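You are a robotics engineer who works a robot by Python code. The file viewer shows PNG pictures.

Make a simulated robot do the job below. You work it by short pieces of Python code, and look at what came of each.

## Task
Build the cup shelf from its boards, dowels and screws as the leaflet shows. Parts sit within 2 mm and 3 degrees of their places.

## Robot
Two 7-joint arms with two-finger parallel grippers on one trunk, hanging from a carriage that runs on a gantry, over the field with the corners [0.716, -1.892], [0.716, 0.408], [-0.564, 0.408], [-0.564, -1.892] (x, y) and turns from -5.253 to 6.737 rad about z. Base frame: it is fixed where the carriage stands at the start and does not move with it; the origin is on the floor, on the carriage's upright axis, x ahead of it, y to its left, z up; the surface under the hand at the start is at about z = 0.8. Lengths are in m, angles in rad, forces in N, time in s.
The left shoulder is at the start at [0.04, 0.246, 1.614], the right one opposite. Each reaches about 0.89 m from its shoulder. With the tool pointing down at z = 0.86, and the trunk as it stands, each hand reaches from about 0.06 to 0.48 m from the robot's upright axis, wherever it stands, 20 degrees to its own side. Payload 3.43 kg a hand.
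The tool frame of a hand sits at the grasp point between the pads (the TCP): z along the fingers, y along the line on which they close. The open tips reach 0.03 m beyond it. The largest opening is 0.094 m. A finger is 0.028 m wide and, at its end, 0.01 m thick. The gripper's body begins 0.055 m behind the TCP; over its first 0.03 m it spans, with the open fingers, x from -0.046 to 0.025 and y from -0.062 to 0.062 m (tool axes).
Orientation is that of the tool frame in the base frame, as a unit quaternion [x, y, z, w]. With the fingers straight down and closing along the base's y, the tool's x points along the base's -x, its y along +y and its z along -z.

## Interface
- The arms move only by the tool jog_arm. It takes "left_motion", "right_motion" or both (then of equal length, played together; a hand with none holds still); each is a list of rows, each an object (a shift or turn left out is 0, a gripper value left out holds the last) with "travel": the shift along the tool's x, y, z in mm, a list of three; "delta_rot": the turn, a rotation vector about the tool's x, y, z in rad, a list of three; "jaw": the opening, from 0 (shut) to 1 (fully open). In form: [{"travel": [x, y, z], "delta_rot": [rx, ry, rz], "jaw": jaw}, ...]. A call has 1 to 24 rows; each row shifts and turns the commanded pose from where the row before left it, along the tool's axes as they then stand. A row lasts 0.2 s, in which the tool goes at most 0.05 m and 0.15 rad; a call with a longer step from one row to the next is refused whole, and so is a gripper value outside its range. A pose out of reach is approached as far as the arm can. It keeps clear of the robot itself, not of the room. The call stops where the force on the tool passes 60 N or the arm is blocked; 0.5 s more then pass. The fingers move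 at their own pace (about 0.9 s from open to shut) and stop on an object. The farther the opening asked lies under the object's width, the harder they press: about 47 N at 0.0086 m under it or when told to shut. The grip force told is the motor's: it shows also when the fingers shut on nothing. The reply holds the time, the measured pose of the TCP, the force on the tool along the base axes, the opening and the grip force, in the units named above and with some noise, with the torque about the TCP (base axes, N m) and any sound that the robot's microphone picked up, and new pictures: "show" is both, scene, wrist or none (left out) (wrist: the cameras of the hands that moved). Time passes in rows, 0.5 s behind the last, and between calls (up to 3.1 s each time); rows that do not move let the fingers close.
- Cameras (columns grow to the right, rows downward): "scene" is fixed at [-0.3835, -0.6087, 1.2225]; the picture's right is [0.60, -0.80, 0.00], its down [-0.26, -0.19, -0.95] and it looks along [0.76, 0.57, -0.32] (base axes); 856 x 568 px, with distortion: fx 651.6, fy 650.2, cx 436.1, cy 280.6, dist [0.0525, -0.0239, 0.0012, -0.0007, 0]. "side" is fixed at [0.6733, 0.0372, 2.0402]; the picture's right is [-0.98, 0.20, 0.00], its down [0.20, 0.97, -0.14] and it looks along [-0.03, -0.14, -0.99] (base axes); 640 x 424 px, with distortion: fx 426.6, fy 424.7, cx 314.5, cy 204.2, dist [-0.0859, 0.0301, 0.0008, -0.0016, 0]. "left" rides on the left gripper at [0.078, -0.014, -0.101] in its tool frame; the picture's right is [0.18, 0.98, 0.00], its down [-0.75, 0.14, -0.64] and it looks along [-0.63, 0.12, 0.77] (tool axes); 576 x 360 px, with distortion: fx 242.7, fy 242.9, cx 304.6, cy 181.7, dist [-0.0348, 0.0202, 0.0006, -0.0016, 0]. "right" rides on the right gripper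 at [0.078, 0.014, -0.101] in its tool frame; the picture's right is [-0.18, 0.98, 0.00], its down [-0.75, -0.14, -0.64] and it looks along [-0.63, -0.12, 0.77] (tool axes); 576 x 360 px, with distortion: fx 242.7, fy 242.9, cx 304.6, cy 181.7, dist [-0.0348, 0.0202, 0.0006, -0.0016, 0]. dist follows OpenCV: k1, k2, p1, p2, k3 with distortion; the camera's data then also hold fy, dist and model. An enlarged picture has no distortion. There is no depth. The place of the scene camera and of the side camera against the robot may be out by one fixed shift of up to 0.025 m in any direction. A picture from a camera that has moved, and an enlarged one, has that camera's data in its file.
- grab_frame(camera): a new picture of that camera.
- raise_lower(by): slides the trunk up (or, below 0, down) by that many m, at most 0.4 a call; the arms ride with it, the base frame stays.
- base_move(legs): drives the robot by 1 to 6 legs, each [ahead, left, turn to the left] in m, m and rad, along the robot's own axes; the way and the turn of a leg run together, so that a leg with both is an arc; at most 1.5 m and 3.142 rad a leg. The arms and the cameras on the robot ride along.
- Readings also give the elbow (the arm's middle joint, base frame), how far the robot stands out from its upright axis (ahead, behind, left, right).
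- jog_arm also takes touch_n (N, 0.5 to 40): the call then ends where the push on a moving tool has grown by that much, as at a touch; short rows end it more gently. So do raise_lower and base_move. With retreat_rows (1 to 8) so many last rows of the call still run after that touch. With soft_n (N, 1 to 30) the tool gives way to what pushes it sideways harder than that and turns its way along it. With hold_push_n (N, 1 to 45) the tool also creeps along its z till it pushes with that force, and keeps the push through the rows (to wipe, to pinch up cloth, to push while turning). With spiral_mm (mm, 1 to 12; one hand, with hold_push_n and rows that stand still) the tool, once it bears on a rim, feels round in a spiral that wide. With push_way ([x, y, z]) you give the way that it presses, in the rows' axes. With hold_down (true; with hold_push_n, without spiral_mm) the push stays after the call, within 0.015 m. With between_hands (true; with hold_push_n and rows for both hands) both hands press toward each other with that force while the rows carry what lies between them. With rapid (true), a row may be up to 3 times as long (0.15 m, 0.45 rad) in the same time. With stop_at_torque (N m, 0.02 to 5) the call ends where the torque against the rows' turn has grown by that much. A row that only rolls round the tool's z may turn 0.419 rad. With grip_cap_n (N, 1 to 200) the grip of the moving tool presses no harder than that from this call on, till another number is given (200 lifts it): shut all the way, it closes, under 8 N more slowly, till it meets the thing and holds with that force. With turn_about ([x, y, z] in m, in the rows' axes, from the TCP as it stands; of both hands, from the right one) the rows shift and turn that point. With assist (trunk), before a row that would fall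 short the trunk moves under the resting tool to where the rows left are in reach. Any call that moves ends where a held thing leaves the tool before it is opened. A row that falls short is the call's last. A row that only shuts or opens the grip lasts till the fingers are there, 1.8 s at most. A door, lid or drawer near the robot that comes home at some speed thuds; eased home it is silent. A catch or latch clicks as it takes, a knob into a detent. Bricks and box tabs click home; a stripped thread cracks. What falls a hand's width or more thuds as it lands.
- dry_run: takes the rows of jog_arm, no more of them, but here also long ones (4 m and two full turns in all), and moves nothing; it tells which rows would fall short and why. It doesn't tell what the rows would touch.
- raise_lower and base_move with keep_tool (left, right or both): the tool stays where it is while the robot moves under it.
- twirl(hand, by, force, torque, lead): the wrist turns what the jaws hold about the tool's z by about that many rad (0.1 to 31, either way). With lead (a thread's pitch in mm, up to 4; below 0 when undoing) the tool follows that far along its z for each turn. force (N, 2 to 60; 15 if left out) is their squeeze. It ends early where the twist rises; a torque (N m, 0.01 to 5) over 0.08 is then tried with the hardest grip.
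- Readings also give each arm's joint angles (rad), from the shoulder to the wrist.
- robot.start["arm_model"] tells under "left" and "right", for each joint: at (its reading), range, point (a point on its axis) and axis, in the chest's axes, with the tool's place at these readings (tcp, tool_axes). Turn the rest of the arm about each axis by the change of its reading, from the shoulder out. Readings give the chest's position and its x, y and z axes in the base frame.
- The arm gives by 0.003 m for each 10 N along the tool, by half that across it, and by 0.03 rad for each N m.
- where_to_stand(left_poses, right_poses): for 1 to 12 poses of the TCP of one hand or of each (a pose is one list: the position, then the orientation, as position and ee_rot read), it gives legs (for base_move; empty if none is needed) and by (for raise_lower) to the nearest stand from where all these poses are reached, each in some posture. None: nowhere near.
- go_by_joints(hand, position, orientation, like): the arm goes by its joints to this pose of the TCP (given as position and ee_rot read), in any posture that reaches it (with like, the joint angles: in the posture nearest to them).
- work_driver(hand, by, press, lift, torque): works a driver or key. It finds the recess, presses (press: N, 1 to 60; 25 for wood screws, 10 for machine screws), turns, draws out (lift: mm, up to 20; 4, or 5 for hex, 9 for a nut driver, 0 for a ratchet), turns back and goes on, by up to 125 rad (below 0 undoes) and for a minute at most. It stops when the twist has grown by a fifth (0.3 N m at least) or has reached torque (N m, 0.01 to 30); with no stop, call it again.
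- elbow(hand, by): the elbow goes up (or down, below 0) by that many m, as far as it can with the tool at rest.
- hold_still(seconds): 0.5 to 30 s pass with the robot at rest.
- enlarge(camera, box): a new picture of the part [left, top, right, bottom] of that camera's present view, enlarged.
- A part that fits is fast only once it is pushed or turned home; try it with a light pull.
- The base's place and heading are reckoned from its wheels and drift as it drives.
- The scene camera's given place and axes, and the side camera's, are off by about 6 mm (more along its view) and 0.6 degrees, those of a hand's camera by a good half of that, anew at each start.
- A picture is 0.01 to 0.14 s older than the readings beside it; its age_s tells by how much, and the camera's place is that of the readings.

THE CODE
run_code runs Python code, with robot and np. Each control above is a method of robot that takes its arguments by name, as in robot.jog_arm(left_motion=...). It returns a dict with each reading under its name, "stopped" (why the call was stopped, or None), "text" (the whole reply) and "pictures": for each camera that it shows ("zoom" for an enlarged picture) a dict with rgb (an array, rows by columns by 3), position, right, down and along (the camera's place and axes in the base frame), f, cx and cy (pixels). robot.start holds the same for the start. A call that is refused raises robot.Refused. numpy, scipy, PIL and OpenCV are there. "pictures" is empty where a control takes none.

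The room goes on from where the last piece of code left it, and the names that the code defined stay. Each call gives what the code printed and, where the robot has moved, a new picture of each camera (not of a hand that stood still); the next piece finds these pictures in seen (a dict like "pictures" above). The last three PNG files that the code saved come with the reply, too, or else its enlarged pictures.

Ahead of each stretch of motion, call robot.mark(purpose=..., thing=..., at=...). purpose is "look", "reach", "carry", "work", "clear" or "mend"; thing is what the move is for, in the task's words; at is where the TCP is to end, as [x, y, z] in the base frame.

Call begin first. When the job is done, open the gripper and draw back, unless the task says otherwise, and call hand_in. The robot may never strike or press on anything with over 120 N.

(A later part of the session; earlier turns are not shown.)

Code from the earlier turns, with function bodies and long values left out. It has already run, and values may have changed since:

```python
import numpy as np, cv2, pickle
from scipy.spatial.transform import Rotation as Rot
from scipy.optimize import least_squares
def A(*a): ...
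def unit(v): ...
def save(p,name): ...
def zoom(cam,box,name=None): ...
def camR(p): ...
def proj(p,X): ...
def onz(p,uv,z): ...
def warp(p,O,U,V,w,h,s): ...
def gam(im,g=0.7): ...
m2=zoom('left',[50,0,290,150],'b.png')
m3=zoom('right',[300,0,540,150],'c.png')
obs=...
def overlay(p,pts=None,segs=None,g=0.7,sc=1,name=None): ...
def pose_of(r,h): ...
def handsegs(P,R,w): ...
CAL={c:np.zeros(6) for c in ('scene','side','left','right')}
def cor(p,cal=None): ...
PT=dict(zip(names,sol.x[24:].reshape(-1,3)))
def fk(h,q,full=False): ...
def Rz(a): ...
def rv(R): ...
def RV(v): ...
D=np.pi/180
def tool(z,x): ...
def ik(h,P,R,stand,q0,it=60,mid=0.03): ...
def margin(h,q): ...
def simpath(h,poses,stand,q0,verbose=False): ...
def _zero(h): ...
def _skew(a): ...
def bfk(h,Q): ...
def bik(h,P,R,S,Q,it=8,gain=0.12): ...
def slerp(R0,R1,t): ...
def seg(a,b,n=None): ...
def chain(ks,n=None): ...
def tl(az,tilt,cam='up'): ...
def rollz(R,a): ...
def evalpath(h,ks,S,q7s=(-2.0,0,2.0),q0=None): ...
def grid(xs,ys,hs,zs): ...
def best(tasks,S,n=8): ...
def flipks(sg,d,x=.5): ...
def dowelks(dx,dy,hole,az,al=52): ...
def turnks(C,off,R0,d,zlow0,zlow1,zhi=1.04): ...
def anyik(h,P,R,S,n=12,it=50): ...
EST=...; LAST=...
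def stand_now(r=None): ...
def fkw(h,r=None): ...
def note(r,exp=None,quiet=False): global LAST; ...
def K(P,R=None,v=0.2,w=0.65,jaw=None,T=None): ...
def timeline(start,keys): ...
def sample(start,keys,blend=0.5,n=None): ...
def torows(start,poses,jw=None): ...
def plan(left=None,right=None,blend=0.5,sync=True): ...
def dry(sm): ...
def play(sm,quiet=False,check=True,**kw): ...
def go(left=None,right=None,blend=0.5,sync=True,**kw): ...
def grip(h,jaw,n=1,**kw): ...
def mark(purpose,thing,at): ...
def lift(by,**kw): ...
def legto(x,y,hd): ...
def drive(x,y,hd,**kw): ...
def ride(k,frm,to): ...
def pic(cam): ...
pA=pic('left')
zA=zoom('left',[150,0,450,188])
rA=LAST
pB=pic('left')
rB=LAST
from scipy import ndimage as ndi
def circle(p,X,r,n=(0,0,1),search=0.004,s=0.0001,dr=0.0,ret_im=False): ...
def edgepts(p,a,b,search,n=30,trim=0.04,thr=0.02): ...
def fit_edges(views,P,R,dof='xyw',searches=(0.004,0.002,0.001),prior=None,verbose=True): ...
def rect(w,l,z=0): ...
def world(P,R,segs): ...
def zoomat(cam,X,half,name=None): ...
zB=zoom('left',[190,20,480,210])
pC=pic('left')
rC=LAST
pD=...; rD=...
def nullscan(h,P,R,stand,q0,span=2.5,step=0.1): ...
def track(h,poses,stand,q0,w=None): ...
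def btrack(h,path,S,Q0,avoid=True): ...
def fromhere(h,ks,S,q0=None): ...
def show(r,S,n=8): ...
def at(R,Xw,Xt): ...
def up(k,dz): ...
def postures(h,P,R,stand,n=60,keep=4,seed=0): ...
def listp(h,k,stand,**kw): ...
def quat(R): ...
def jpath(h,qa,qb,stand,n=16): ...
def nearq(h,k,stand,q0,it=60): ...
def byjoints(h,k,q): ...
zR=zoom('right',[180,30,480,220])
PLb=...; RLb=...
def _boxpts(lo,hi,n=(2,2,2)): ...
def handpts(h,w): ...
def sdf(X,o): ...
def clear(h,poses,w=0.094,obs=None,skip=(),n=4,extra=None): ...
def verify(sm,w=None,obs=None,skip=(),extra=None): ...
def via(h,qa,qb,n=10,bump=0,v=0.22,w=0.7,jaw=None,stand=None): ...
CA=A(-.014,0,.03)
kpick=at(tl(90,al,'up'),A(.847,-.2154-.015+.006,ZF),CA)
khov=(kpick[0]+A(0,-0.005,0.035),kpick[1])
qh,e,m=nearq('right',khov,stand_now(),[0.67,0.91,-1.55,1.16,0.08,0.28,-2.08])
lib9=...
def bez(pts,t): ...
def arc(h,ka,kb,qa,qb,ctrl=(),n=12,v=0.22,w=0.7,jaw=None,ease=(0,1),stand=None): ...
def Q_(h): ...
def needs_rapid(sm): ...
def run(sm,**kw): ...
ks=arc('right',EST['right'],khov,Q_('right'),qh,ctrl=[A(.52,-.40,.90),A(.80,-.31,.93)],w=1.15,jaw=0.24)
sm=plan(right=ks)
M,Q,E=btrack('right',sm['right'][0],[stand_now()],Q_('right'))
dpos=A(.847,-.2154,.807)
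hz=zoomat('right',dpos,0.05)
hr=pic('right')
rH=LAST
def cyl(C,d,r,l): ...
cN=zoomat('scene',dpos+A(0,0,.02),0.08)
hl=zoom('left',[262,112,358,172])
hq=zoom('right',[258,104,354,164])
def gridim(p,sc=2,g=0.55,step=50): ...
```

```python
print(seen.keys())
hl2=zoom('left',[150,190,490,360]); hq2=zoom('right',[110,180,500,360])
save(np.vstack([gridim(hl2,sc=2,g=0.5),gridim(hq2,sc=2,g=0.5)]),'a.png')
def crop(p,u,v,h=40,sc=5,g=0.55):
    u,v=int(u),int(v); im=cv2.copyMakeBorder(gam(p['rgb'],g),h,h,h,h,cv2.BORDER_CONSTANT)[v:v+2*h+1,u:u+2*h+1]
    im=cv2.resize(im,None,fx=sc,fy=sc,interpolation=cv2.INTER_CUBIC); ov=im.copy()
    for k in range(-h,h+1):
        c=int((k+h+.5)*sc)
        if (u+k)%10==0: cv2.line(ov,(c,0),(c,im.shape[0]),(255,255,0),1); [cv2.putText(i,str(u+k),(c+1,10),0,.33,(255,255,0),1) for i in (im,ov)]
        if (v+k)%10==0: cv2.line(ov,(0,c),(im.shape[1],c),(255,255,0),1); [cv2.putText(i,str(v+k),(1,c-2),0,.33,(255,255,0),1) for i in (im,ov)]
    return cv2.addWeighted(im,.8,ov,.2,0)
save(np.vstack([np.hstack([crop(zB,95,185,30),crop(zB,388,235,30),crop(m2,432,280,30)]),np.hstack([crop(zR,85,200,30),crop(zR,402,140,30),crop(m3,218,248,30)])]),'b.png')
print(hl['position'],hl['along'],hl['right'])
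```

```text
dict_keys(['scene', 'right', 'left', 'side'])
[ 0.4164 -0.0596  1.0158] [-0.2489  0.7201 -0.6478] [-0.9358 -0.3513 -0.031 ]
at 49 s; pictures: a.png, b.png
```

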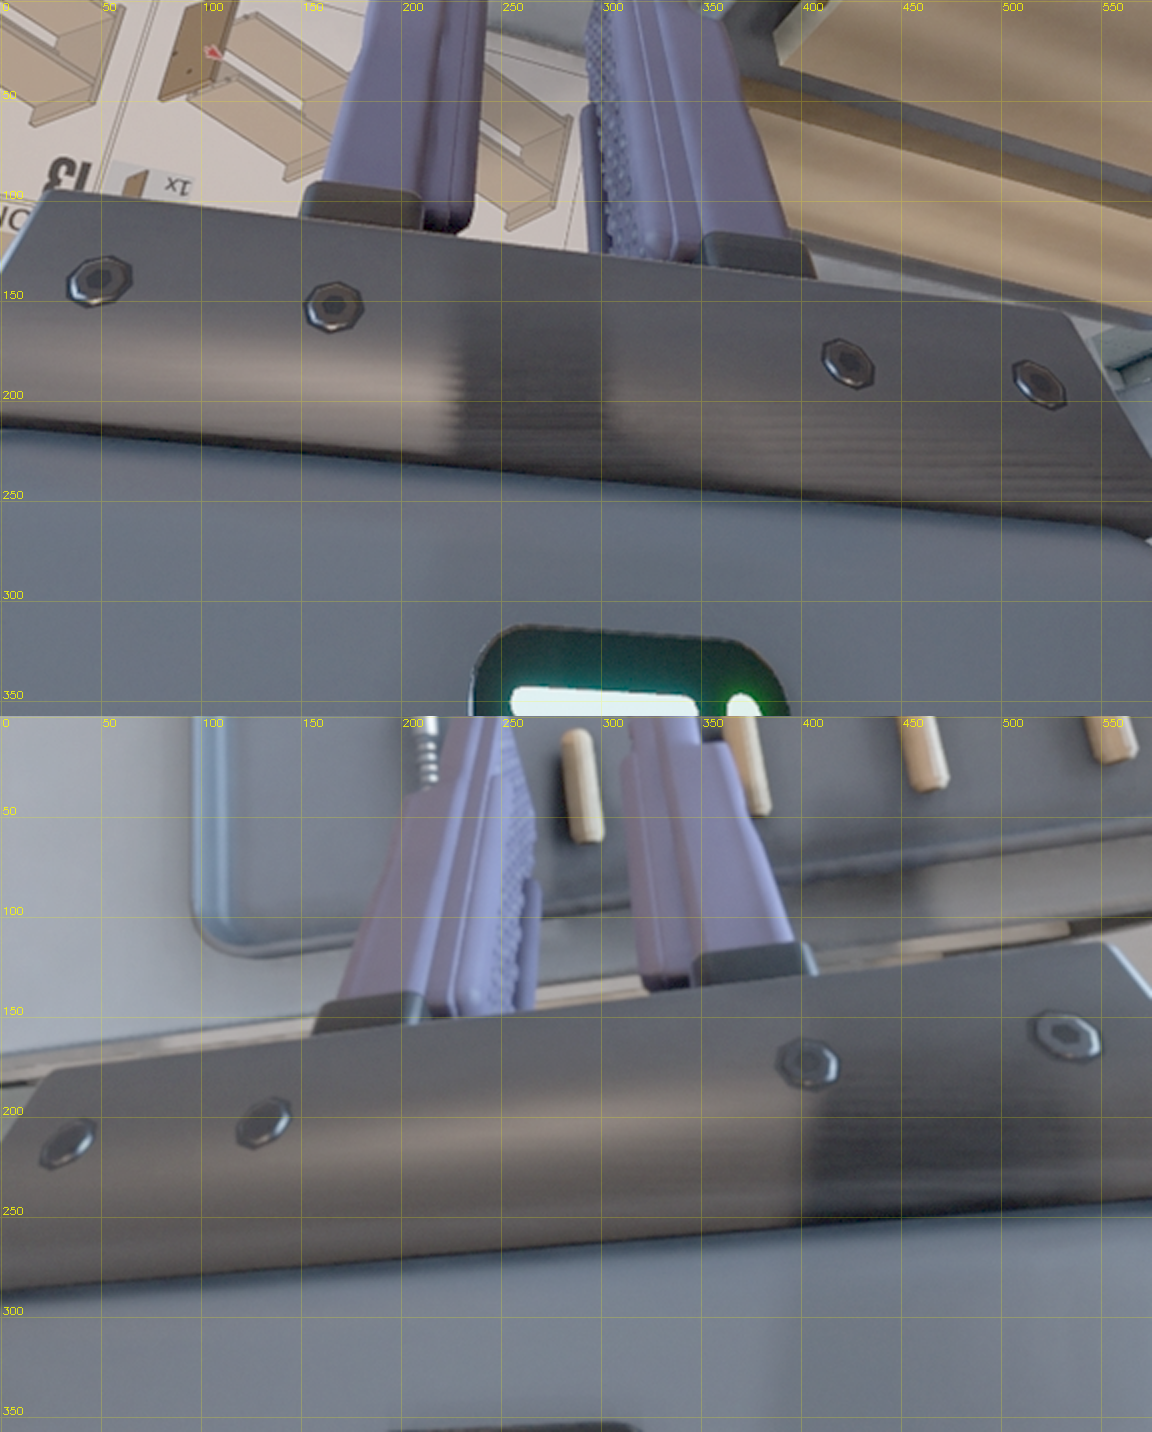

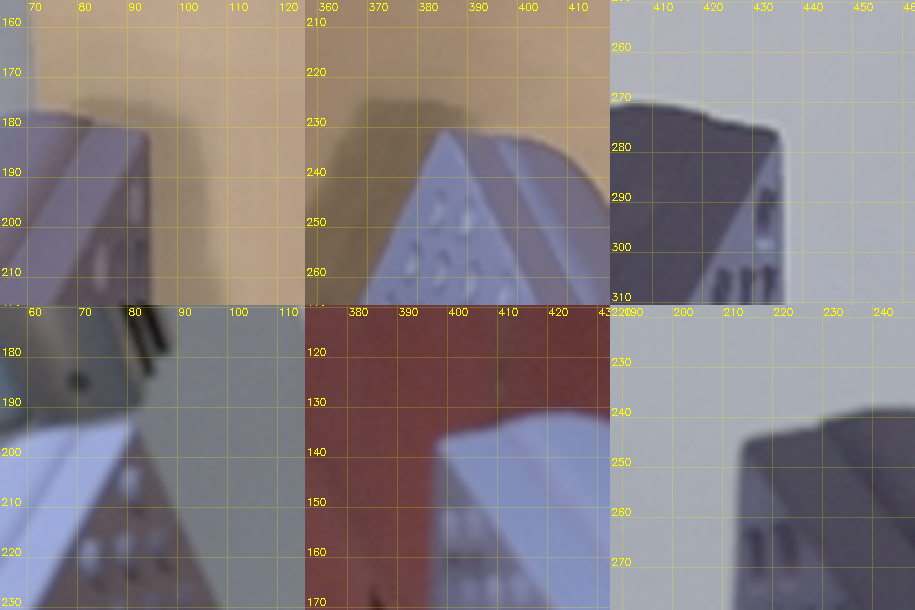

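```python
Mi=np.diag([1,-1,1.]); Mc=np.diag([-1,1,1.])
RmL=Rot.from_matrix([RV([-0.580,-0.4812,1.326])]*3+[Mi@RV([-0.5063,-0.6079,1.6780])@Mc]).mean().as_matrix()
MOUNT={'left':(A(.0776,-.0143,-.1011),RmL),'right':(A(.0776,.0143,-.1011),Mi@RmL@Mc)}
print(RmL)
def intool(p):
    """the picture with its camera placed in the tool's frame"""
    q=dict(p); P,R=MOUNT[p['cam']]; q['position']=P; q['right'],q['down'],q['along']=R.T; q.pop('corr',None); return q
def toolof(p):
    P,R=MOUNT[p['cam']]; Rt=camR(p)@R.T; return p['position']-Rt@P,Rt
fin=[(hl,(181,80),-1,.0237,1),(hl,(431,122.5),1,.0237,1),(hl,(365,343),1,.0237,-1),(hq,(135,103.5),-1,.0223,1),(hq,(388.5,58),1,.0223,1),(hq,(202,333),-1,.0223,-1),
     (zB,(93.5,181),-1,.094,1),(zB,(385,230),1,.094,1),(m2,(435,275.5),-1,.094,1),(zR,(81.5,193),-1,.094,1),(zR,(397.8,136.3),1,.094,1),(m3,(213.8,244.8),1,.094,1)]
scr=[(hl2,[(49.2,140.2),(166.7,153),(423.7,181.2),(519.5,192)]),(hq2,[(33.5,213.7),(131.7,203.2),(403.7,173.5),(532.7,159.7)])]
sh=A(-0.0261,0.0555,0)
st=[(m2,[(PT[k],uv) for k in ('L_c1','L_c2','L_hT','L_hB','L_hR') for p,uv in obs[k] if p is m2]),
    (m3,[(PT[k],uv) for k in ('L_c1','L_c2','L_hT','L_hB','L_hR') for p,uv in obs[k] if p is m3]),
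    (zA,[(PT['L_c2'],(192,52)),(PT['L_c3'],(421,98)),(PT['L_hB'],(318,29.5))]),
    (zB,[(PT['L_hB']+sh,(288,245))]),
    (hr,[(A(x,y,.807),uv) for x,y,uv in [(.847,-.2154,(308,150.5)),(.931,-.2156,(423,131.5)),(.973,-.2156,(483.5,122)),(1.0151,-.2155,(549.5,111.5)),(.973,-.1553,(461,50)),(1.0151,-.1555,(522.5,37.5))]])]
def res2(x):
    cal={'left':x[:6],'right':x[6:12]}; e,sx,sz,y1,y2=x[12:17]; out=[]
    for p,uv,s,w,xs in fin:
        q=cor(intool(p),cal); out+=list((proj(q,A(xs*.0138,s*(w/2+e),.0298))-uv)/(p['f']/.145*(0.00015 if xs>0 else 0.0004)))
    for p,uvs in scr:
        q=cor(intool(p),cal)
        for y,uv in zip((-y2,-y1,y1,y2),uvs): out+=list((proj(q,A(sx,y,sz))-uv)/0.4)
    for i,(p,pts) in enumerate(st):
        q=cor(p,cal); d=x[17+6*i:23+6*i]; P=toolof(p)[0]
        for X,uv in pts: out+=list((proj(q,P+RV(d[3:])@(X-P)+d[:3])-uv)/(p['f']*0.0015))
        out+=list(d[:3]/(0.004 if p is hr else 0.0015))+list(d[3:]/0.004)
    for h in cal: out+=list(cal[h][:3]/0.003)+list(cal[h][3:]/0.007)
    out+=[e/0.001]
    return np.array(out)
x0=np.r_[np.zeros(13),.02,-.062,.02,.036,np.zeros(6*len(st))]
s2_=least_squares(res2,x0,x_scale=0.001); x=s2_.x
print(s2_.cost,len(s2_.fun)); print(np.round(s2_.fun[:40],1)); print(x[:6],x[6:12],x[12:17]); print(x[17:].reshape(-1,6))
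print('sd',np.sqrt(np.diag(np.linalg.inv(s2_.jac.T@s2_.jac)))[:17])
CAL['left']=x[:6]; CAL['right']=x[6:12]
overlay(cor(hz),segs=cyl(dpos,(0,1,0),.004,.03)+handsegs(*toolof(hz),LAST['right_grip_width'])[:24],sc=1.5,name='a.png');
```

```text
[[ 0.184  -0.7539 -0.6307]
 [ 0.9829  0.1412  0.118 ]
 [ 0.0001 -0.6416  0.767 ]]
27.788441885638484 121
[-0.5 -0.4 -1.9 -0.6  0.2 -2.  -0.3 -1.   0.5 -1.  -0.6  1.7  1.3  0.2  0.8  1.3  0.3  0.2 -0.1  1.   0.9  1.7 -0.4 -1.2 -0.4  0.   0.2  0.3  0.2  0.2  0.
 -0.6 -0.1  0.   0.1 -0.3  0.2  0.3 -0.4 -0. ]
[-0.0018 -0.0025 -0.003  -0.0027 -0.0061 -0.001 ] [-0.0002  0.0019  0.0086  0.0007 -0.0032  0.0012] [ 0.0009  0.0244 -0.0644  0.0216  0.0395]
[[-0.     -0.0003 -0.0001  0.0007  0.0009  0.0017]
 [-0.0002  0.0001  0.0011  0.004   0.0005 -0.0005]
 [-0.0004 -0.0003 -0.0008 -0.0002 -0.      0.0009]
 [-0.0005  0.0009  0.0007  0.0003  0.0003 -0.0001]
 [-0.0041  0.001   0.002  -0.0004 -0.0018 -0.0004]]
sd [0.0003 0.0004 0.0004 0.0028 0.0017 0.001  0.0002 0.0004 0.0003 0.0028 0.0015 0.0009 0.0001 0.0005 0.0003 0.0002 0.0003]
at 49 s; pictures: a.png
```

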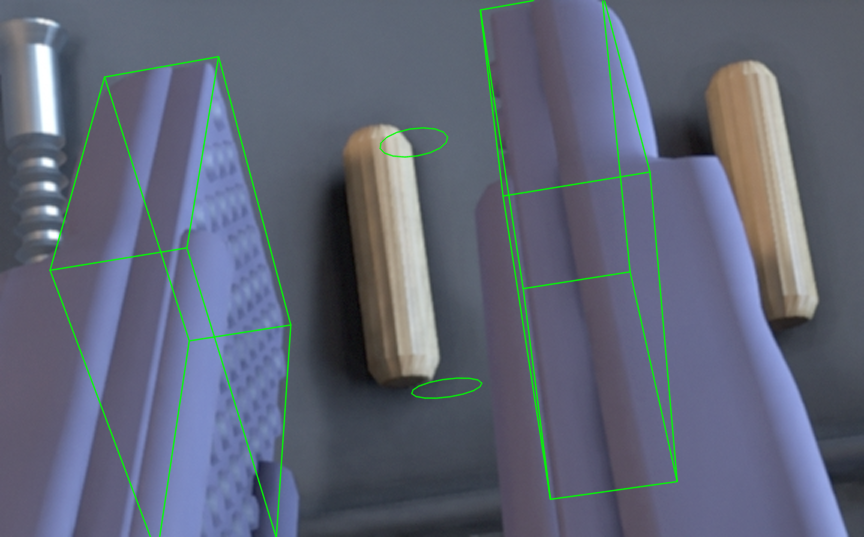

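```python
lib10 = r'''
Mi=np.diag([1,-1,1.]); Mc=np.diag([-1,1,1.])
def dowelpts(C,d,r=.004,l=.030,ch=.0018,cr=.001):
    d=unit(d); u=unit(np.cross(d,[0.3,0.5,0.8])); v=np.cross(d,u); a=np.linspace(0,2*np.pi,48,endpoint=False); ring=np.cos(a)[:,None]*u+np.sin(a)[:,None]*v
    return np.vstack([C+d*s+ring*q for s,q in ((-l/2,r-cr),(-l/2+ch,r),(l/2-ch,r),(l/2,r-cr))])
def hull(p,X):
    uv=proj(p,X); return uv[cv2.convexHull(uv.astype(np.float32),returnPoints=False).ravel()]
def hulldist(H,pts):
    a=H; b=np.roll(H,-1,0); t=b-a; L=np.linalg.norm(t,axis=1); k=L>1e-6; n=np.c_[t[k,1],-t[k,0]]/L[k,None]
    n*=np.sign(((a[k]-H.mean(0))*n).sum(1))[:,None]
    return ((pts[:,None]-a[k])*n).sum(2).max(1)
def woodcontour(p,uv,thr=None):
    im=cv2.GaussianBlur(np.asarray(p['rgb'],np.float32),(0,0),1.0); s=(im[...,0]-im[...,2])/(im.sum(2)+30)
    m=(s>(0.02 if thr is None else thr)).astype(np.uint8); n,lab,stt,cen=cv2.connectedComponentsWithStats(m)
    ok=[i for i in range(1,n) if stt[i,4]>60]; dm=[np.min(np.linalg.norm(np.argwhere(lab==i)[:,::-1]-uv,axis=1)) for i in ok]
    i=ok[int(np.argmin(dm))]; return max(cv2.findContours((lab==i).astype(np.uint8),cv2.RETR_EXTERNAL,cv2.CHAIN_APPROX_NONE)[0],key=len)[:,0].astype(float)
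def drawhull(p,Hs,pts=None,sc=1.5,g=0.7):
    im=cv2.resize(gam(p['rgb'],g),None,fx=sc,fy=sc,interpolation=cv2.INTER_CUBIC)
    for H in Hs: cv2.polylines(im,[np.round(((H+.5)*sc-.5)*16).astype(np.int32)],True,(0,255,0),1,cv2.LINE_AA,4)
    if pts is not None:
        for u,v in ((pts+.5)*sc-.5)[::6]: cv2.circle(im,(int(u),int(v)),1,(255,0,0),-1)
    return im
def find_dowel(p,C0,freez=True):
    p=cor(p); ct=woodcontour(p,proj(p,C0)); C1=onz(p,ct.mean(0),C0[2])
    def f(x): return np.r_[hulldist(hull(p,dowelpts(C1+x[:3],A(np.sin(x[3]),np.cos(x[3]),0))),ct)+0.3,x[2]/(0.0005 if freez else 1e-6)]
    s=least_squares(f,np.zeros(4),loss='soft_l1',x_scale=[1e-3,1e-3,1e-3,.05],diff_step=None); x=s.x
    C=C1+x[:3]; d=A(np.sin(x[3]),np.cos(x[3]),0)
    print('dowel',C,'yaw',round(x[3]/D,1),'rms px',np.sqrt((s.fun[:-1]**2).mean()).round(2))
    return C,d,drawhull(p,[hull(p,dowelpts(C,d))],ct)
'''
open('lib10.py','w').write(lib10); exec(lib10)
C,dd,im=find_dowel(hz,dpos); save(im,'a.png')
print(toolof(hz)[0],EST['right'][0],pose_of(LAST,'right')[0],fkw('right')[0])
print(seen['left']['position'],hl['position'])
```

```text
dowel [ 0.8406 -0.2097  0.7962] yaw 0.9 rms px 4.64
[ 0.8461 -0.245   0.8674] [ 0.8468 -0.2442  0.8674] [ 0.8465 -0.244   0.8668] [ 0.847  -0.2454  0.8679]
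[ 0.4164 -0.0596  1.0158] [ 0.4164 -0.0596  1.0158]
at 49 s; pictures: a.png
```

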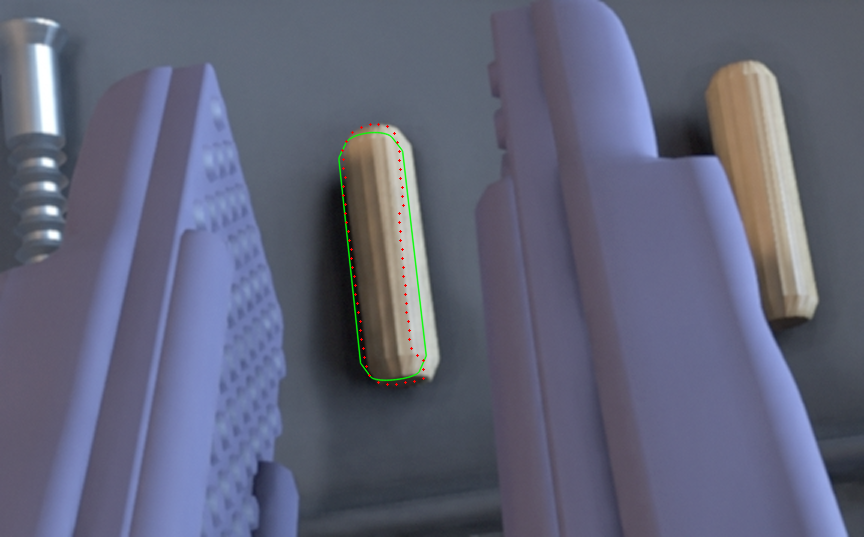

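```python
lib11 = r'''
def woodness(p):
    im=cv2.GaussianBlur(np.asarray(p['rgb'],np.float32),(0,0),0.8); return ((im[...,0]+0.5*im[...,1]-1.5*im[...,2])/(im.sum(2)+40)).astype(np.float32)
def outline_pts(F,H,sp,step=4,thr=0.004):
    """edge points near the outline H where the map F falls outward"""
    out=[]; c=H.mean(0); Hc=np.vstack([H,H[:1]]); L=np.r_[0,np.cumsum(np.linalg.norm(np.diff(Hc,axis=0),axis=1))]; d=np.arange(-sp-2,sp+2.01,.25)
    f=lambda s:A(np.interp(s%L[-1],L,Hc[:,0]),np.interp(s%L[-1],L,Hc[:,1]))
    for s in np.arange(0,L[-1],step):
        u=f(s); t=unit(f(s+1.5)-f(s-1.5)); n=A(t[1],-t[0]); n*=np.sign((u-c)@n)
        q=u+d[:,None,None]*n+np.arange(-1,2)[None,:,None]*t
        if q.min()<1 or q[...,0].max()>F.shape[1]-2 or q[...,1].max()>F.shape[0]-2: continue
        pr=cv2.remap(F,q[...,0].astype(np.float32),q[...,1].astype(np.float32),cv2.INTER_LINEAR).mean(1)
        G=-ndi.gaussian_filter1d(pr,4,order=1)*4; G[:8]=0; G[-8:]=0; j=G.argmax()
        if G[j]>thr and 8<j<len(d)-9: out.append(u+d[j]*n)
    return np.array(out)
def fit_hull(p,fn,x0,sig,sps=(14,6,3),keep=None,F=None):
    F=woodness(p) if F is None else F; x=np.array(x0,float); sig=np.array(sig,float)
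    for sp in sps:
        pts=outline_pts(F,hull(p,fn(x)),sp)
        if keep is not None: pts=pts[keep(pts,x)]
        s=least_squares(lambda y:np.r_[hulldist(hull(p,fn(x0+y*sig)),pts),y*2],(x-x0)/sig,loss='soft_l1',jac='3-point',diff_step=None,x_scale=1.0,method='trf') if False else None
        y=(x-x0)/sig
        for it in range(8):
            r0=hulldist(hull(p,fn(x0+y*sig)),pts); J=np.array([(hulldist(hull(p,fn(x0+(y+0.02*e)*sig)),pts)-r0)/0.02 for e in np.eye(len(y))]).T
            w=1/(1+(r0/(0.3*sp))**2); y=y-np.linalg.solve(J.T@(J*w[:,None])+9*np.eye(len(y)),J.T@(w*r0)+9*y)
        x=x0+y*sig
    return x,pts,np.median(np.abs(r0))
def find_dowel(p,C0):
    p=cor(p); ct=woodcontour(p,proj(p,C0),0.0); C1=onz(p,(ct.min(0)+ct.max(0))/2,C0[2])
    fn=lambda x:dowelpts(C1+A(x[0],x[1],0),A(np.sin(x[2]),np.cos(x[2]),0),l=x[3],r=x[4])
    x,pts,e=fit_hull(p,fn,A(0,0,0,.030,.004),[.003,.003,.15,.001,.0002])
    C=C1+A(x[0],x[1],0); print('dowel',C,'yaw',round(x[2]/D,1),'l,r',x[3:],'med px',round(e,2))
    return C,A(np.sin(x[2]),np.cos(x[2]),0),drawhull(p,[hull(p,fn(x))],None)
'''
open('lib11.py','w').write(lib11); exec(lib11)
C,dd,im=find_dowel(hz,dpos+A(0,0,.001)); save(im,'a.png')
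```

```text
dowel [ 0.8427 -0.2141  0.808 ] yaw 0.1 l,r [0.0297 0.0042] med px 0.27
at 49 s; pictures: a.png
```

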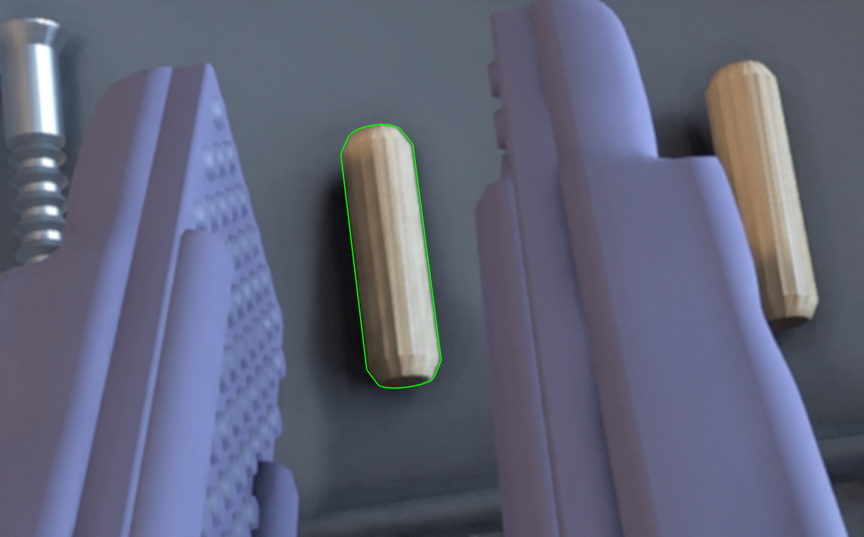

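```python
EST['right']=toolof(hz); al=57; Rp=tl(90,al,'up')
kp=at(Rp,A(C[0],C[1]-.015+.007,0.8045),CA)
r=go(right=[K(up(kp,0.004),v=0.05,w=0.3)],blend=0.3,quiet=True)
r=go(right=[K(up(kp,-0.004),v=0.006)],blend=0,touch_n=2.5)
print('corner A',EST['right'][0]+EST['right'][1]@CA, 'aim',kp[0]+Rp@CA)
h1=zoom('right',[258,104,354,164]); cN=zoomat('scene',dpos+A(0,0,.01),0.06)
save(gam(h1['rgb'],0.7),'a.png'); save(gam(cN['rgb'],.7),'b.png')
```

```text
L [0.385  0.0292 0.9305] F [-0.9, -0.4, -0.3] T [0.02, -0.01, -0.01] w 0.0237 0.1 q [ 0.04  0.02 -0.11  1.78 -0.67 -1.75  1.63]  off [0.1 0.2 0.1] mm [-0. -0.  0.] mrad
R [ 0.8436 -0.2394  0.8317] F [-0.1, -0.3, 1.0] T [0.0, -0.04, 0.0] w 0.0223 0.0 q [ 0.74  0.89 -1.79  1.13  0.35  0.3  -1.92]  off [0.9 0.3 3.1] mm [ 4.  6. -2.] mrad
t 51.9 stand [ 0.252 -0.431  0.882  1.404] stopped: stopped in row 7 (right hand): the force on the tool changed by as much as was asked; the commanded pose now lies on the row's line, as far along as the tool got ["right joints allow a turn about the tool's z of: [6.283, -1.396]", 'stops so far: 2', "stopped in row 7 (right hand): the force on the tool changed by as much as was asked; the commanded pose now lies on the row's line, as far along as the tool got"]
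corner A [ 0.8435 -0.2218  0.8037] aim [ 0.8427 -0.2221  0.8045]
at 52 s; pictures: scene, right, side, a.png, b.png
```

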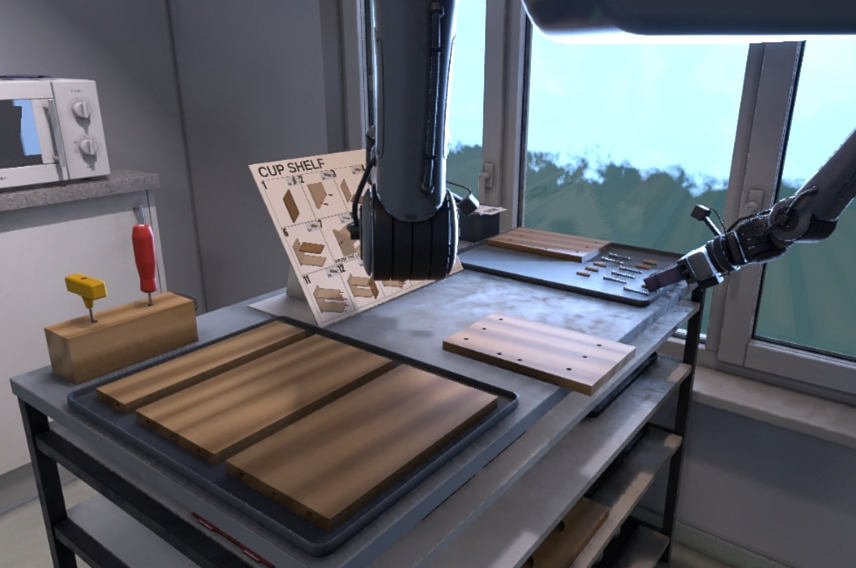

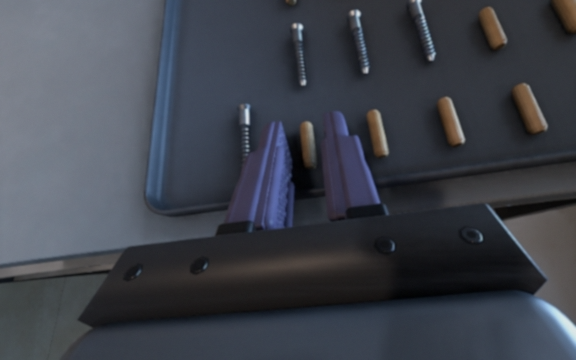

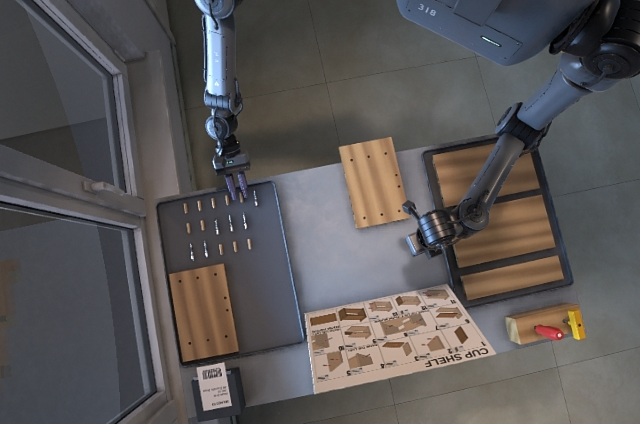

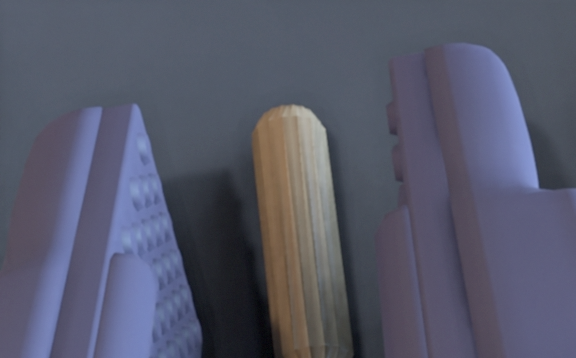

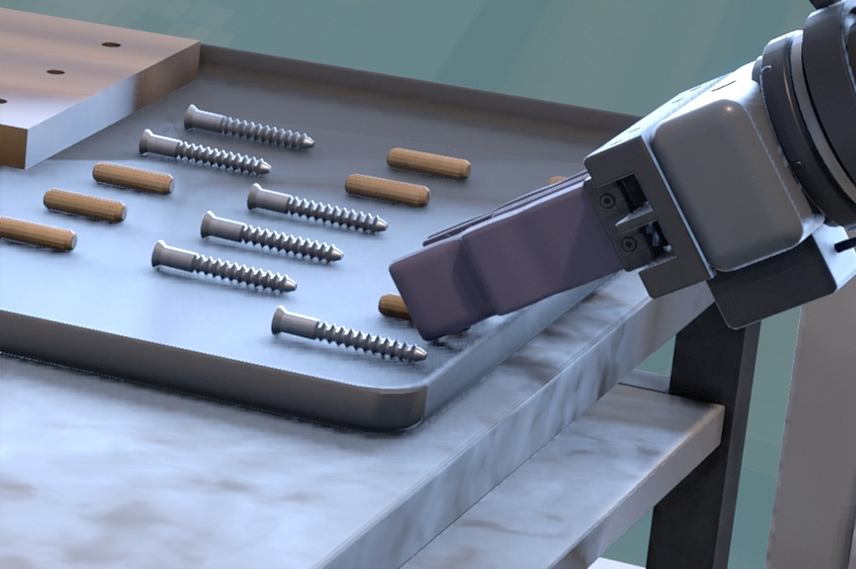

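```python
mark('carry','dowel',[0.5036,-0.10,0.87])
r=grip('right',0.0)
h2=zoom('right',[258,108,362,173])
def dowel_in_hand(p,al,top=0.007):
    """the dowel lies between the pads (y=0); fit its place and angle in the tool's x-z plane"""
    q=cor(intool(p))
    def geo(x):
        a=al*D+x[2]; d=A(np.cos(a),0,np.sin(a)); n=A(np.sin(a),0,-np.cos(a)); return CA+n*(0.004+x[0])+d*(0.015-top+x[1])+A(0,x[3],0),d
    fn=lambda x:dowelpts(*geo(x),r=.0041,ch=.0024)
    return q,geo,fn
q,geo,fn=dowel_in_hand(h2,al)
save(drawhull(q,[hull(q,fn(np.zeros(4)))],sc=2),'a.png')
```

```text
L [0.3851 0.0292 0.9305] F [0.5, -0.6, -0.6] T [-0.02, 0.01, -0.03] w 0.0237 0.0 q [ 0.04  0.02 -0.11  1.78 -0.67 -1.75  1.63]  off [ 0.2 -0.1  0. ] mm [-0. -0.  0.] mrad
R [ 0.8436 -0.2394  0.8317] F [0.3, 0.2, 0.1] T [-0.03, -0.02, -0.03] w 0.0062 46.5 q [ 0.74  0.89 -1.79  1.13  0.35  0.3  -1.92]  off [ 0.  -0.1  0. ] mm [0. 0. 0.] mrad
t 52.8 stand [ 0.252 -0.431  0.882  1.404] stopped: None ["right joints allow a turn about the tool's z of: [6.283, -1.396]", 'stops so far: 2']
at 53 s; pictures: scene, right, side, a.png
```

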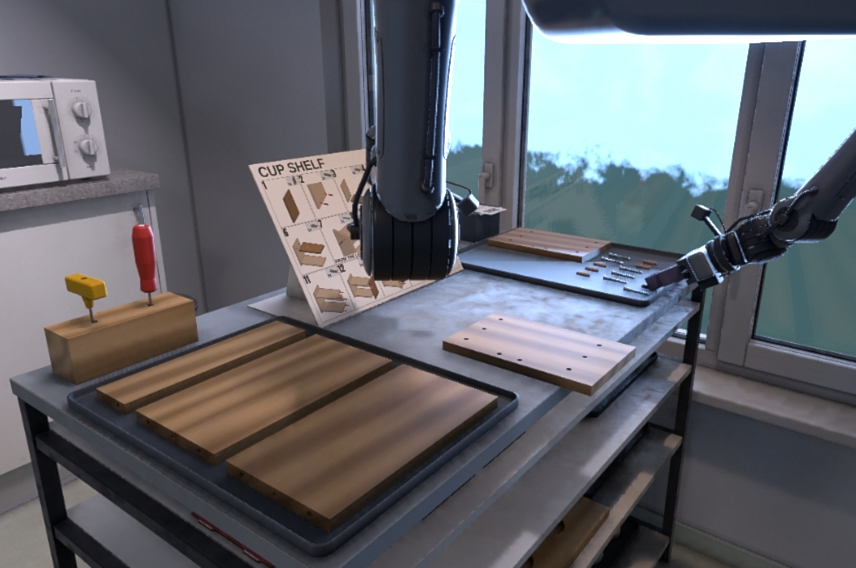

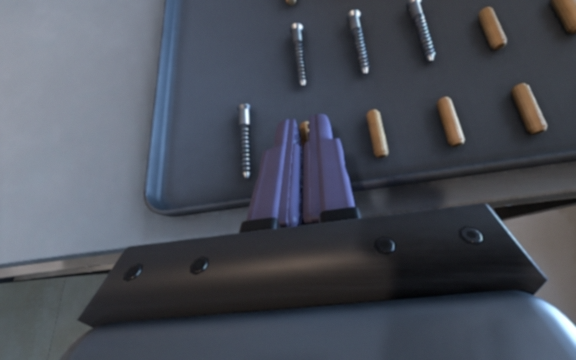

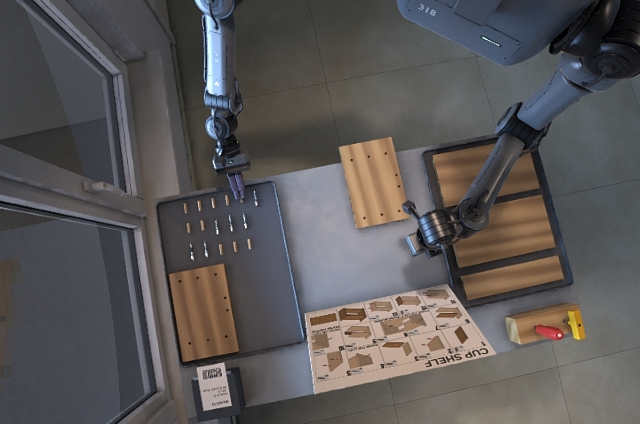

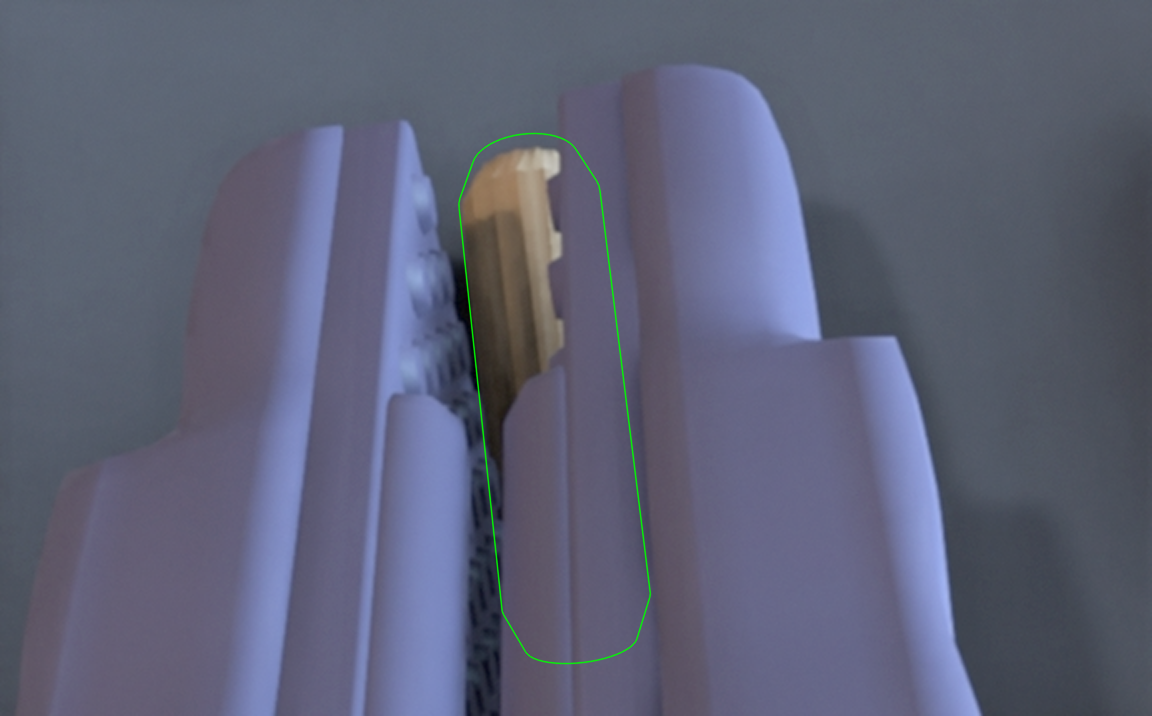

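```python
def dowel_tip(al,top=0.0079):
    a=al*D; d=A(np.cos(a),0,np.sin(a)); n=A(np.sin(a),0,-np.cos(a)); return CA+n*0.004+d*(0.030-top),d
TIP,DD=dowel_tip(al)
HOLE={'bf':PLb+RLb@A(.052,.099,0),'bb':PLb+RLb@A(-.052,.099,0)}
Ri=tl(100,90-al,'under'); print(Ri@DD)
kh=at(Ri,HOLE['bf']+A(0,0,.010),TIP)
qi,e,m=nearq('right',kh,stand_now(),[0.6,0.5,-1.7,1.65,0.11,-0.91,0.91]); print(qi,e,m)
P0=EST['right'][0]
ks=[K(P0+A(0,0,.03),None,v=0.1)]+arc('right',up(EST['right'],.03),up(kh,.03),Q_('right'),qi,ctrl=[P0+A(-.03,0,.15),kh[0]+A(.05,-.02,.16)],w=1.0)+[K(kh,v=0.08)]
sm=plan(right=ks); verify(sm,obs={'lefthand':(EST['left'][0]+A(0,-.02,.1),np.eye(3),A(.06,.09,.13))})
```

```text
[ 0. -0. -1.]
[ 0.4257  0.4615 -1.1618  1.6438 -0.4677 -0.7477  0.8674] 1.4384613129715907e-10 0.6614635040966028
right 22 rows; margin 0.53 at 12 q end [ 0.57  0.49 -1.36  1.65 -0.44 -0.7   1.03] elbow z min 1.14
     [(0.0079, 'fingers', 'rimS', 0), (0.0089, 'tips', 'table', 0), (0.0096, 'tips', 'rimS', 0), (0.0169, 'tips', 'sideL', 21)]
at 53 s; pictures: none, as the robot has not moved
```

```python
mark('carry','dowel',kh[0]-A(0,0,.016))
r=run(sm)
h3=zoom('right',[245,80,373,160]); P,R=toolof(h3)
Hc,rr,im=circle(h3,HOLE['bf']+A(0,0,.0008),0.004,search=0.006,dr=0.0004,ret_im=True); print(Hc,rr,P+R@TIP)
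q=cor(h3); a=drawhull(q,[hull(q,dowelpts(P+R@(TIP-DD*.015),R@DD,r=.0041,ch=.0024))],sc=1.5)
save(np.hstack([a,cv2.resize(im,(a.shape[0],a.shape[0]))]),'a.png')
cN=zoomat('scene',HOLE['bf']+A(0,0,.02),0.05); q=cor(cN); save(drawhull(q,[hull(q,dowelpts(P+R@(TIP-DD*.015),R@DD,r=.0041,ch=.0024))],sc=1),'b.png')
```

```text
L [0.3851 0.0291 0.9304] F [0.8, 0.1, -0.5] T [-0.01, 0.01, 0.02] w 0.0237 0.1 q [ 0.04  0.02 -0.11  1.78 -0.67 -1.75  1.63]  off [-0.  -0.1 -0.1] mm [-0. -0.  0.] mrad
R [ 0.5057 -0.1086  0.8636] F [0.2, -0.7, 0.4] T [-0.01, -0.05, 0.01] w 0.0062 46.8 q [ 0.56  0.49 -1.35  1.65 -0.44 -0.71  1.01]  off [-2.  -1.2 -1. ] mm [ 0. -3.  6.] mrad
t 57.6 stand [ 0.251 -0.43   0.882  1.403] stopped: None ["right joints allow a turn about the tool's z of: [3.316, -4.887]", 'stops so far: 2']
[ 0.5024 -0.0777  0.8158] 0.0038999999999999994 [ 0.5022 -0.0823  0.8266]
at 58 s; pictures: scene, right, side, a.png, b.png
```

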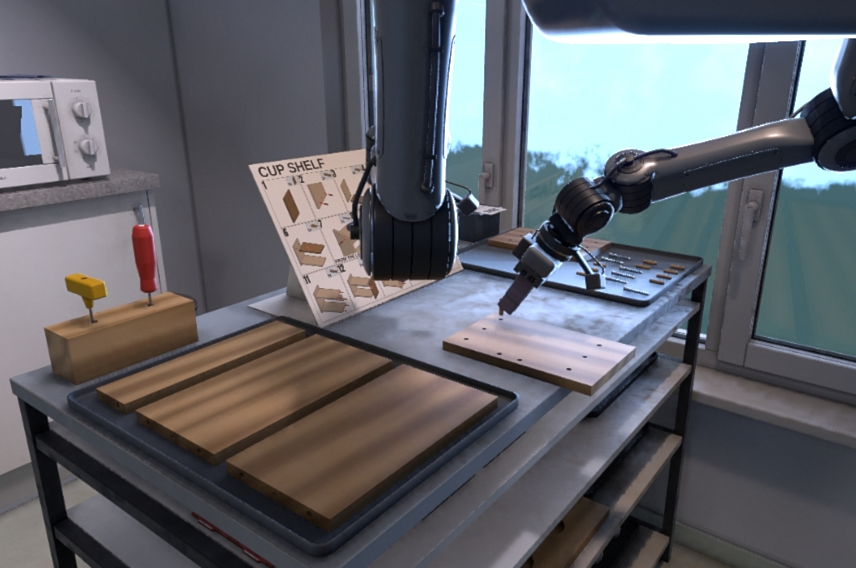

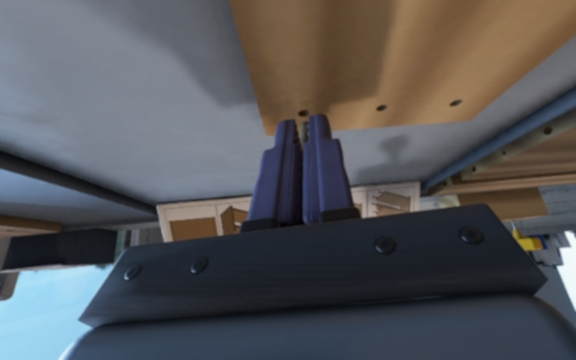

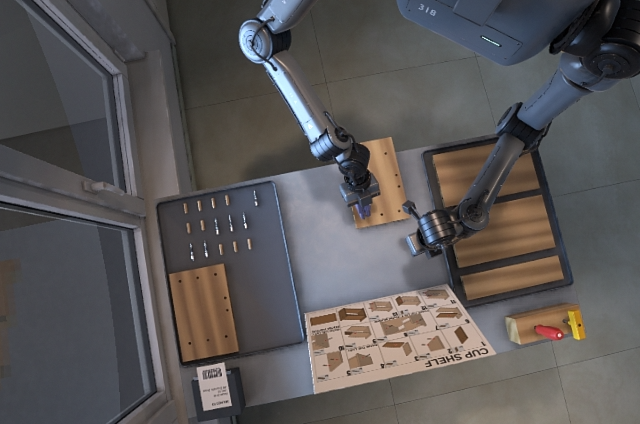

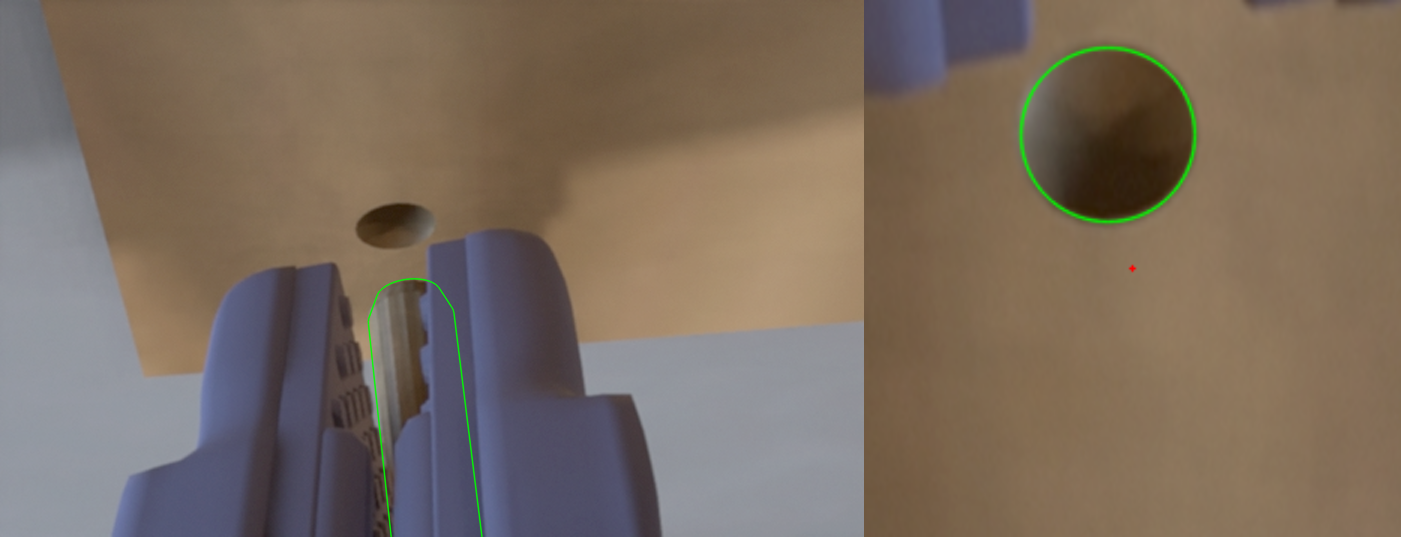

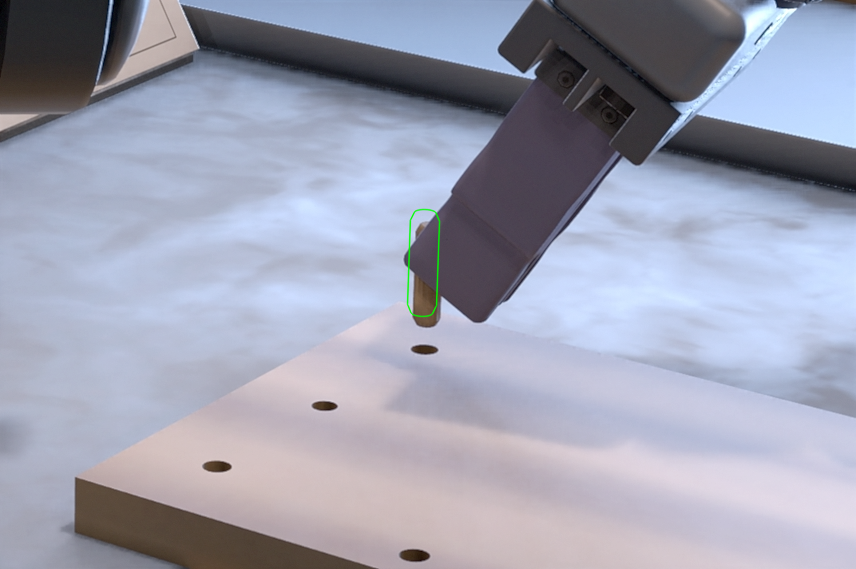

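```python
lib12 = r'''
def upright(p,X,half=0.016,lo=0.006,hi=0.036,s=5e-5,g=0.6,U=None,step=0.002):
    """the picture on the upright plane through X that faces the camera, with a mm grid"""
    p=cor(p); X=np.asarray(X,float)
    if U is None: v=X-p['position']; U=unit(np.cross(v,[0,0,1]))
    im=gam(warp(p,X-U*half+A(0,0,hi),U,A(0,0,-1),int(2*half/s),int((hi+lo)/s),s),g).copy(); ov=im.copy()
    for k in np.arange(-int(half/step),int(half/step)+1):
        u=int(round((half+k*step)/s)); cv2.line(ov,(u,0),(u,im.shape[0]),(255,255,0) if k else (255,0,0),1); [cv2.putText(i,'%d'%round(k*step*1e3),(u+1,10),0,.35,(255,255,0),1) for i in (im,ov)]
    for k in np.arange(-int(lo/step),int(hi/step)+1):
        v=int(round((hi-k*step)/s)); cv2.line(ov,(0,v),(im.shape[1],v),(255,255,0) if k else (255,0,0),1); [cv2.putText(i,'%d'%round(k*step*1e3),(1,v-2),0,.35,(255,255,0),1) for i in (im,ov)]
    return cv2.addWeighted(im,.72,ov,.28,0),U
def pose_from_points(p,Xs,uvs,dof='xyz'):
    """the shift (and turn about z) that brings known points onto their pixels"""
    p=cor(p); Xs=np.array(Xs); c=Xs.mean(0)
    f=lambda x:np.r_[(proj(p,(Xs-c)@Rz(x[3]).T+c+x[:3])-uvs).ravel(),x[3]*(100 if 'w' in dof else 1e5)]
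    s=least_squares(f,np.zeros(4),x_scale=1e-3); return s.x,np.abs(s.fun).max()
'''
open('lib12.py','w').write(lib12); exec(lib12)
SH={'bf':(.052,.099),'bm':(0,.099),'bb':(-.052,.099),'rd':(-.068,.0277),'rs':(-.068,-.0075),'tf':(.052,-.0788),'tm':(0,-.0788),'tb':(-.052,-.0788)}
HW={k:PLb+RLb@A(*v,0) for k,v in SH.items()}
sN=zoom('side',[335,160,441,230])
for k in ('bf','bm','bb','rd'): print(k,HW[k],circle(cN,HW[k],0.004,search=0.002),circle(sN,HW[k],0.004,search=0.002))
h4=zoom('right',[270,50,490,187])
cs=[circle(h4,HW[k]+A(-.001,.005,.0008),0.0039 if k!='bm' else .0037,search=0.004) for k in ('bf','bm','bb')]; print(np.array(cs))
x,e=pose_from_points(h4,[HW[k] for k in ('bf','bm','bb')],proj(cor(h4),np.array(cs)),'xyzw'); print(x,e)
Hs=circle(cN,HW['bf'],0.004,search=0.002)
im,U=upright(cN,Hs); print(U); save(im,'a.png')
```

```text
bf [ 0.5035 -0.0837  0.815 ] [ 0.5034 -0.0829  0.815 ] [ 0.5034 -0.0834  0.815 ]
bm [ 0.4515 -0.0837  0.815 ] [ 0.4509 -0.0824  0.815 ] [ 0.4509 -0.0832  0.815 ]
bb [ 0.3995 -0.0838  0.815 ] [ 0.3989 -0.083   0.815 ] [ 0.3994 -0.0833  0.815 ]
rd [ 0.3836 -0.1551  0.815 ] [ 0.383  -0.1543  0.815 ] [ 0.3835 -0.1545  0.815 ]
[[ 0.5023 -0.0777  0.8158]
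 [ 0.4489 -0.0779  0.8158]
 [ 0.3956 -0.0782  0.8158]]
[-0.0009  0.0022  0.0032  0.0026] 0.2568289855232231
[ 0.5148 -0.8573  0.    ]
at 58 s; pictures: a.png
```

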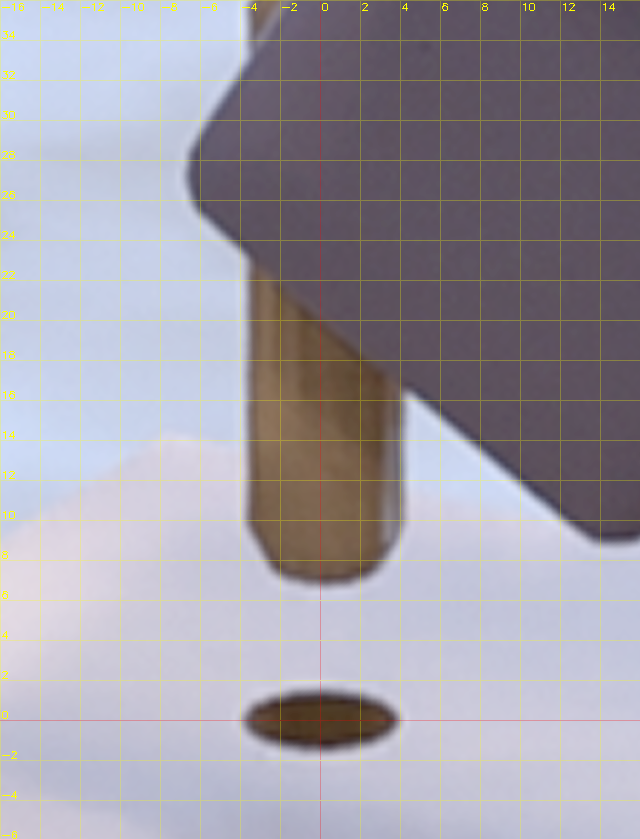

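```python
P,R=toolof(h3); EST['right']=(P,R)
Pa=P+A(.0004,.0007,0)
r=go(right=[K(Pa-A(0,0,.005),R,v=0.02),K(Pa-A(0,0,.0144),R,v=0.006)],blend=0.2,touch_n=10,check=False)
cN=zoomat('scene',HOLE['bf']+A(0,0,.02),0.05); im,U=upright(cN,Hs); save(im,'a.png')
```

```text
L [0.3851 0.0293 0.9305] F [0.7, -0.1, -0.3] T [0.01, -0.03, 0.02] w 0.0237 0.1 q [ 0.04  0.03 -0.11  1.78 -0.67 -1.75  1.63]  off [-0.   0.3  0.1] mm [-0. -0.  0.] mrad
R [ 0.5069 -0.1076  0.8506] F [-0.3, 0.1, 4.7] T [0.03, 0.07, 0.0] w 0.0062 47.0 q [ 0.56  0.48 -1.36  1.61 -0.4  -0.68  0.98]  off [ 0.  -2.3 -1.1] mm [-1.  4. -1.] mrad
t 60.1 stand [ 0.251 -0.43   0.882  1.403] stopped: None ["right joints allow a turn about the tool's z of: [3.316, -4.887]", 'stops so far: 2']
at 60 s; pictures: scene, right, side, a.png
```

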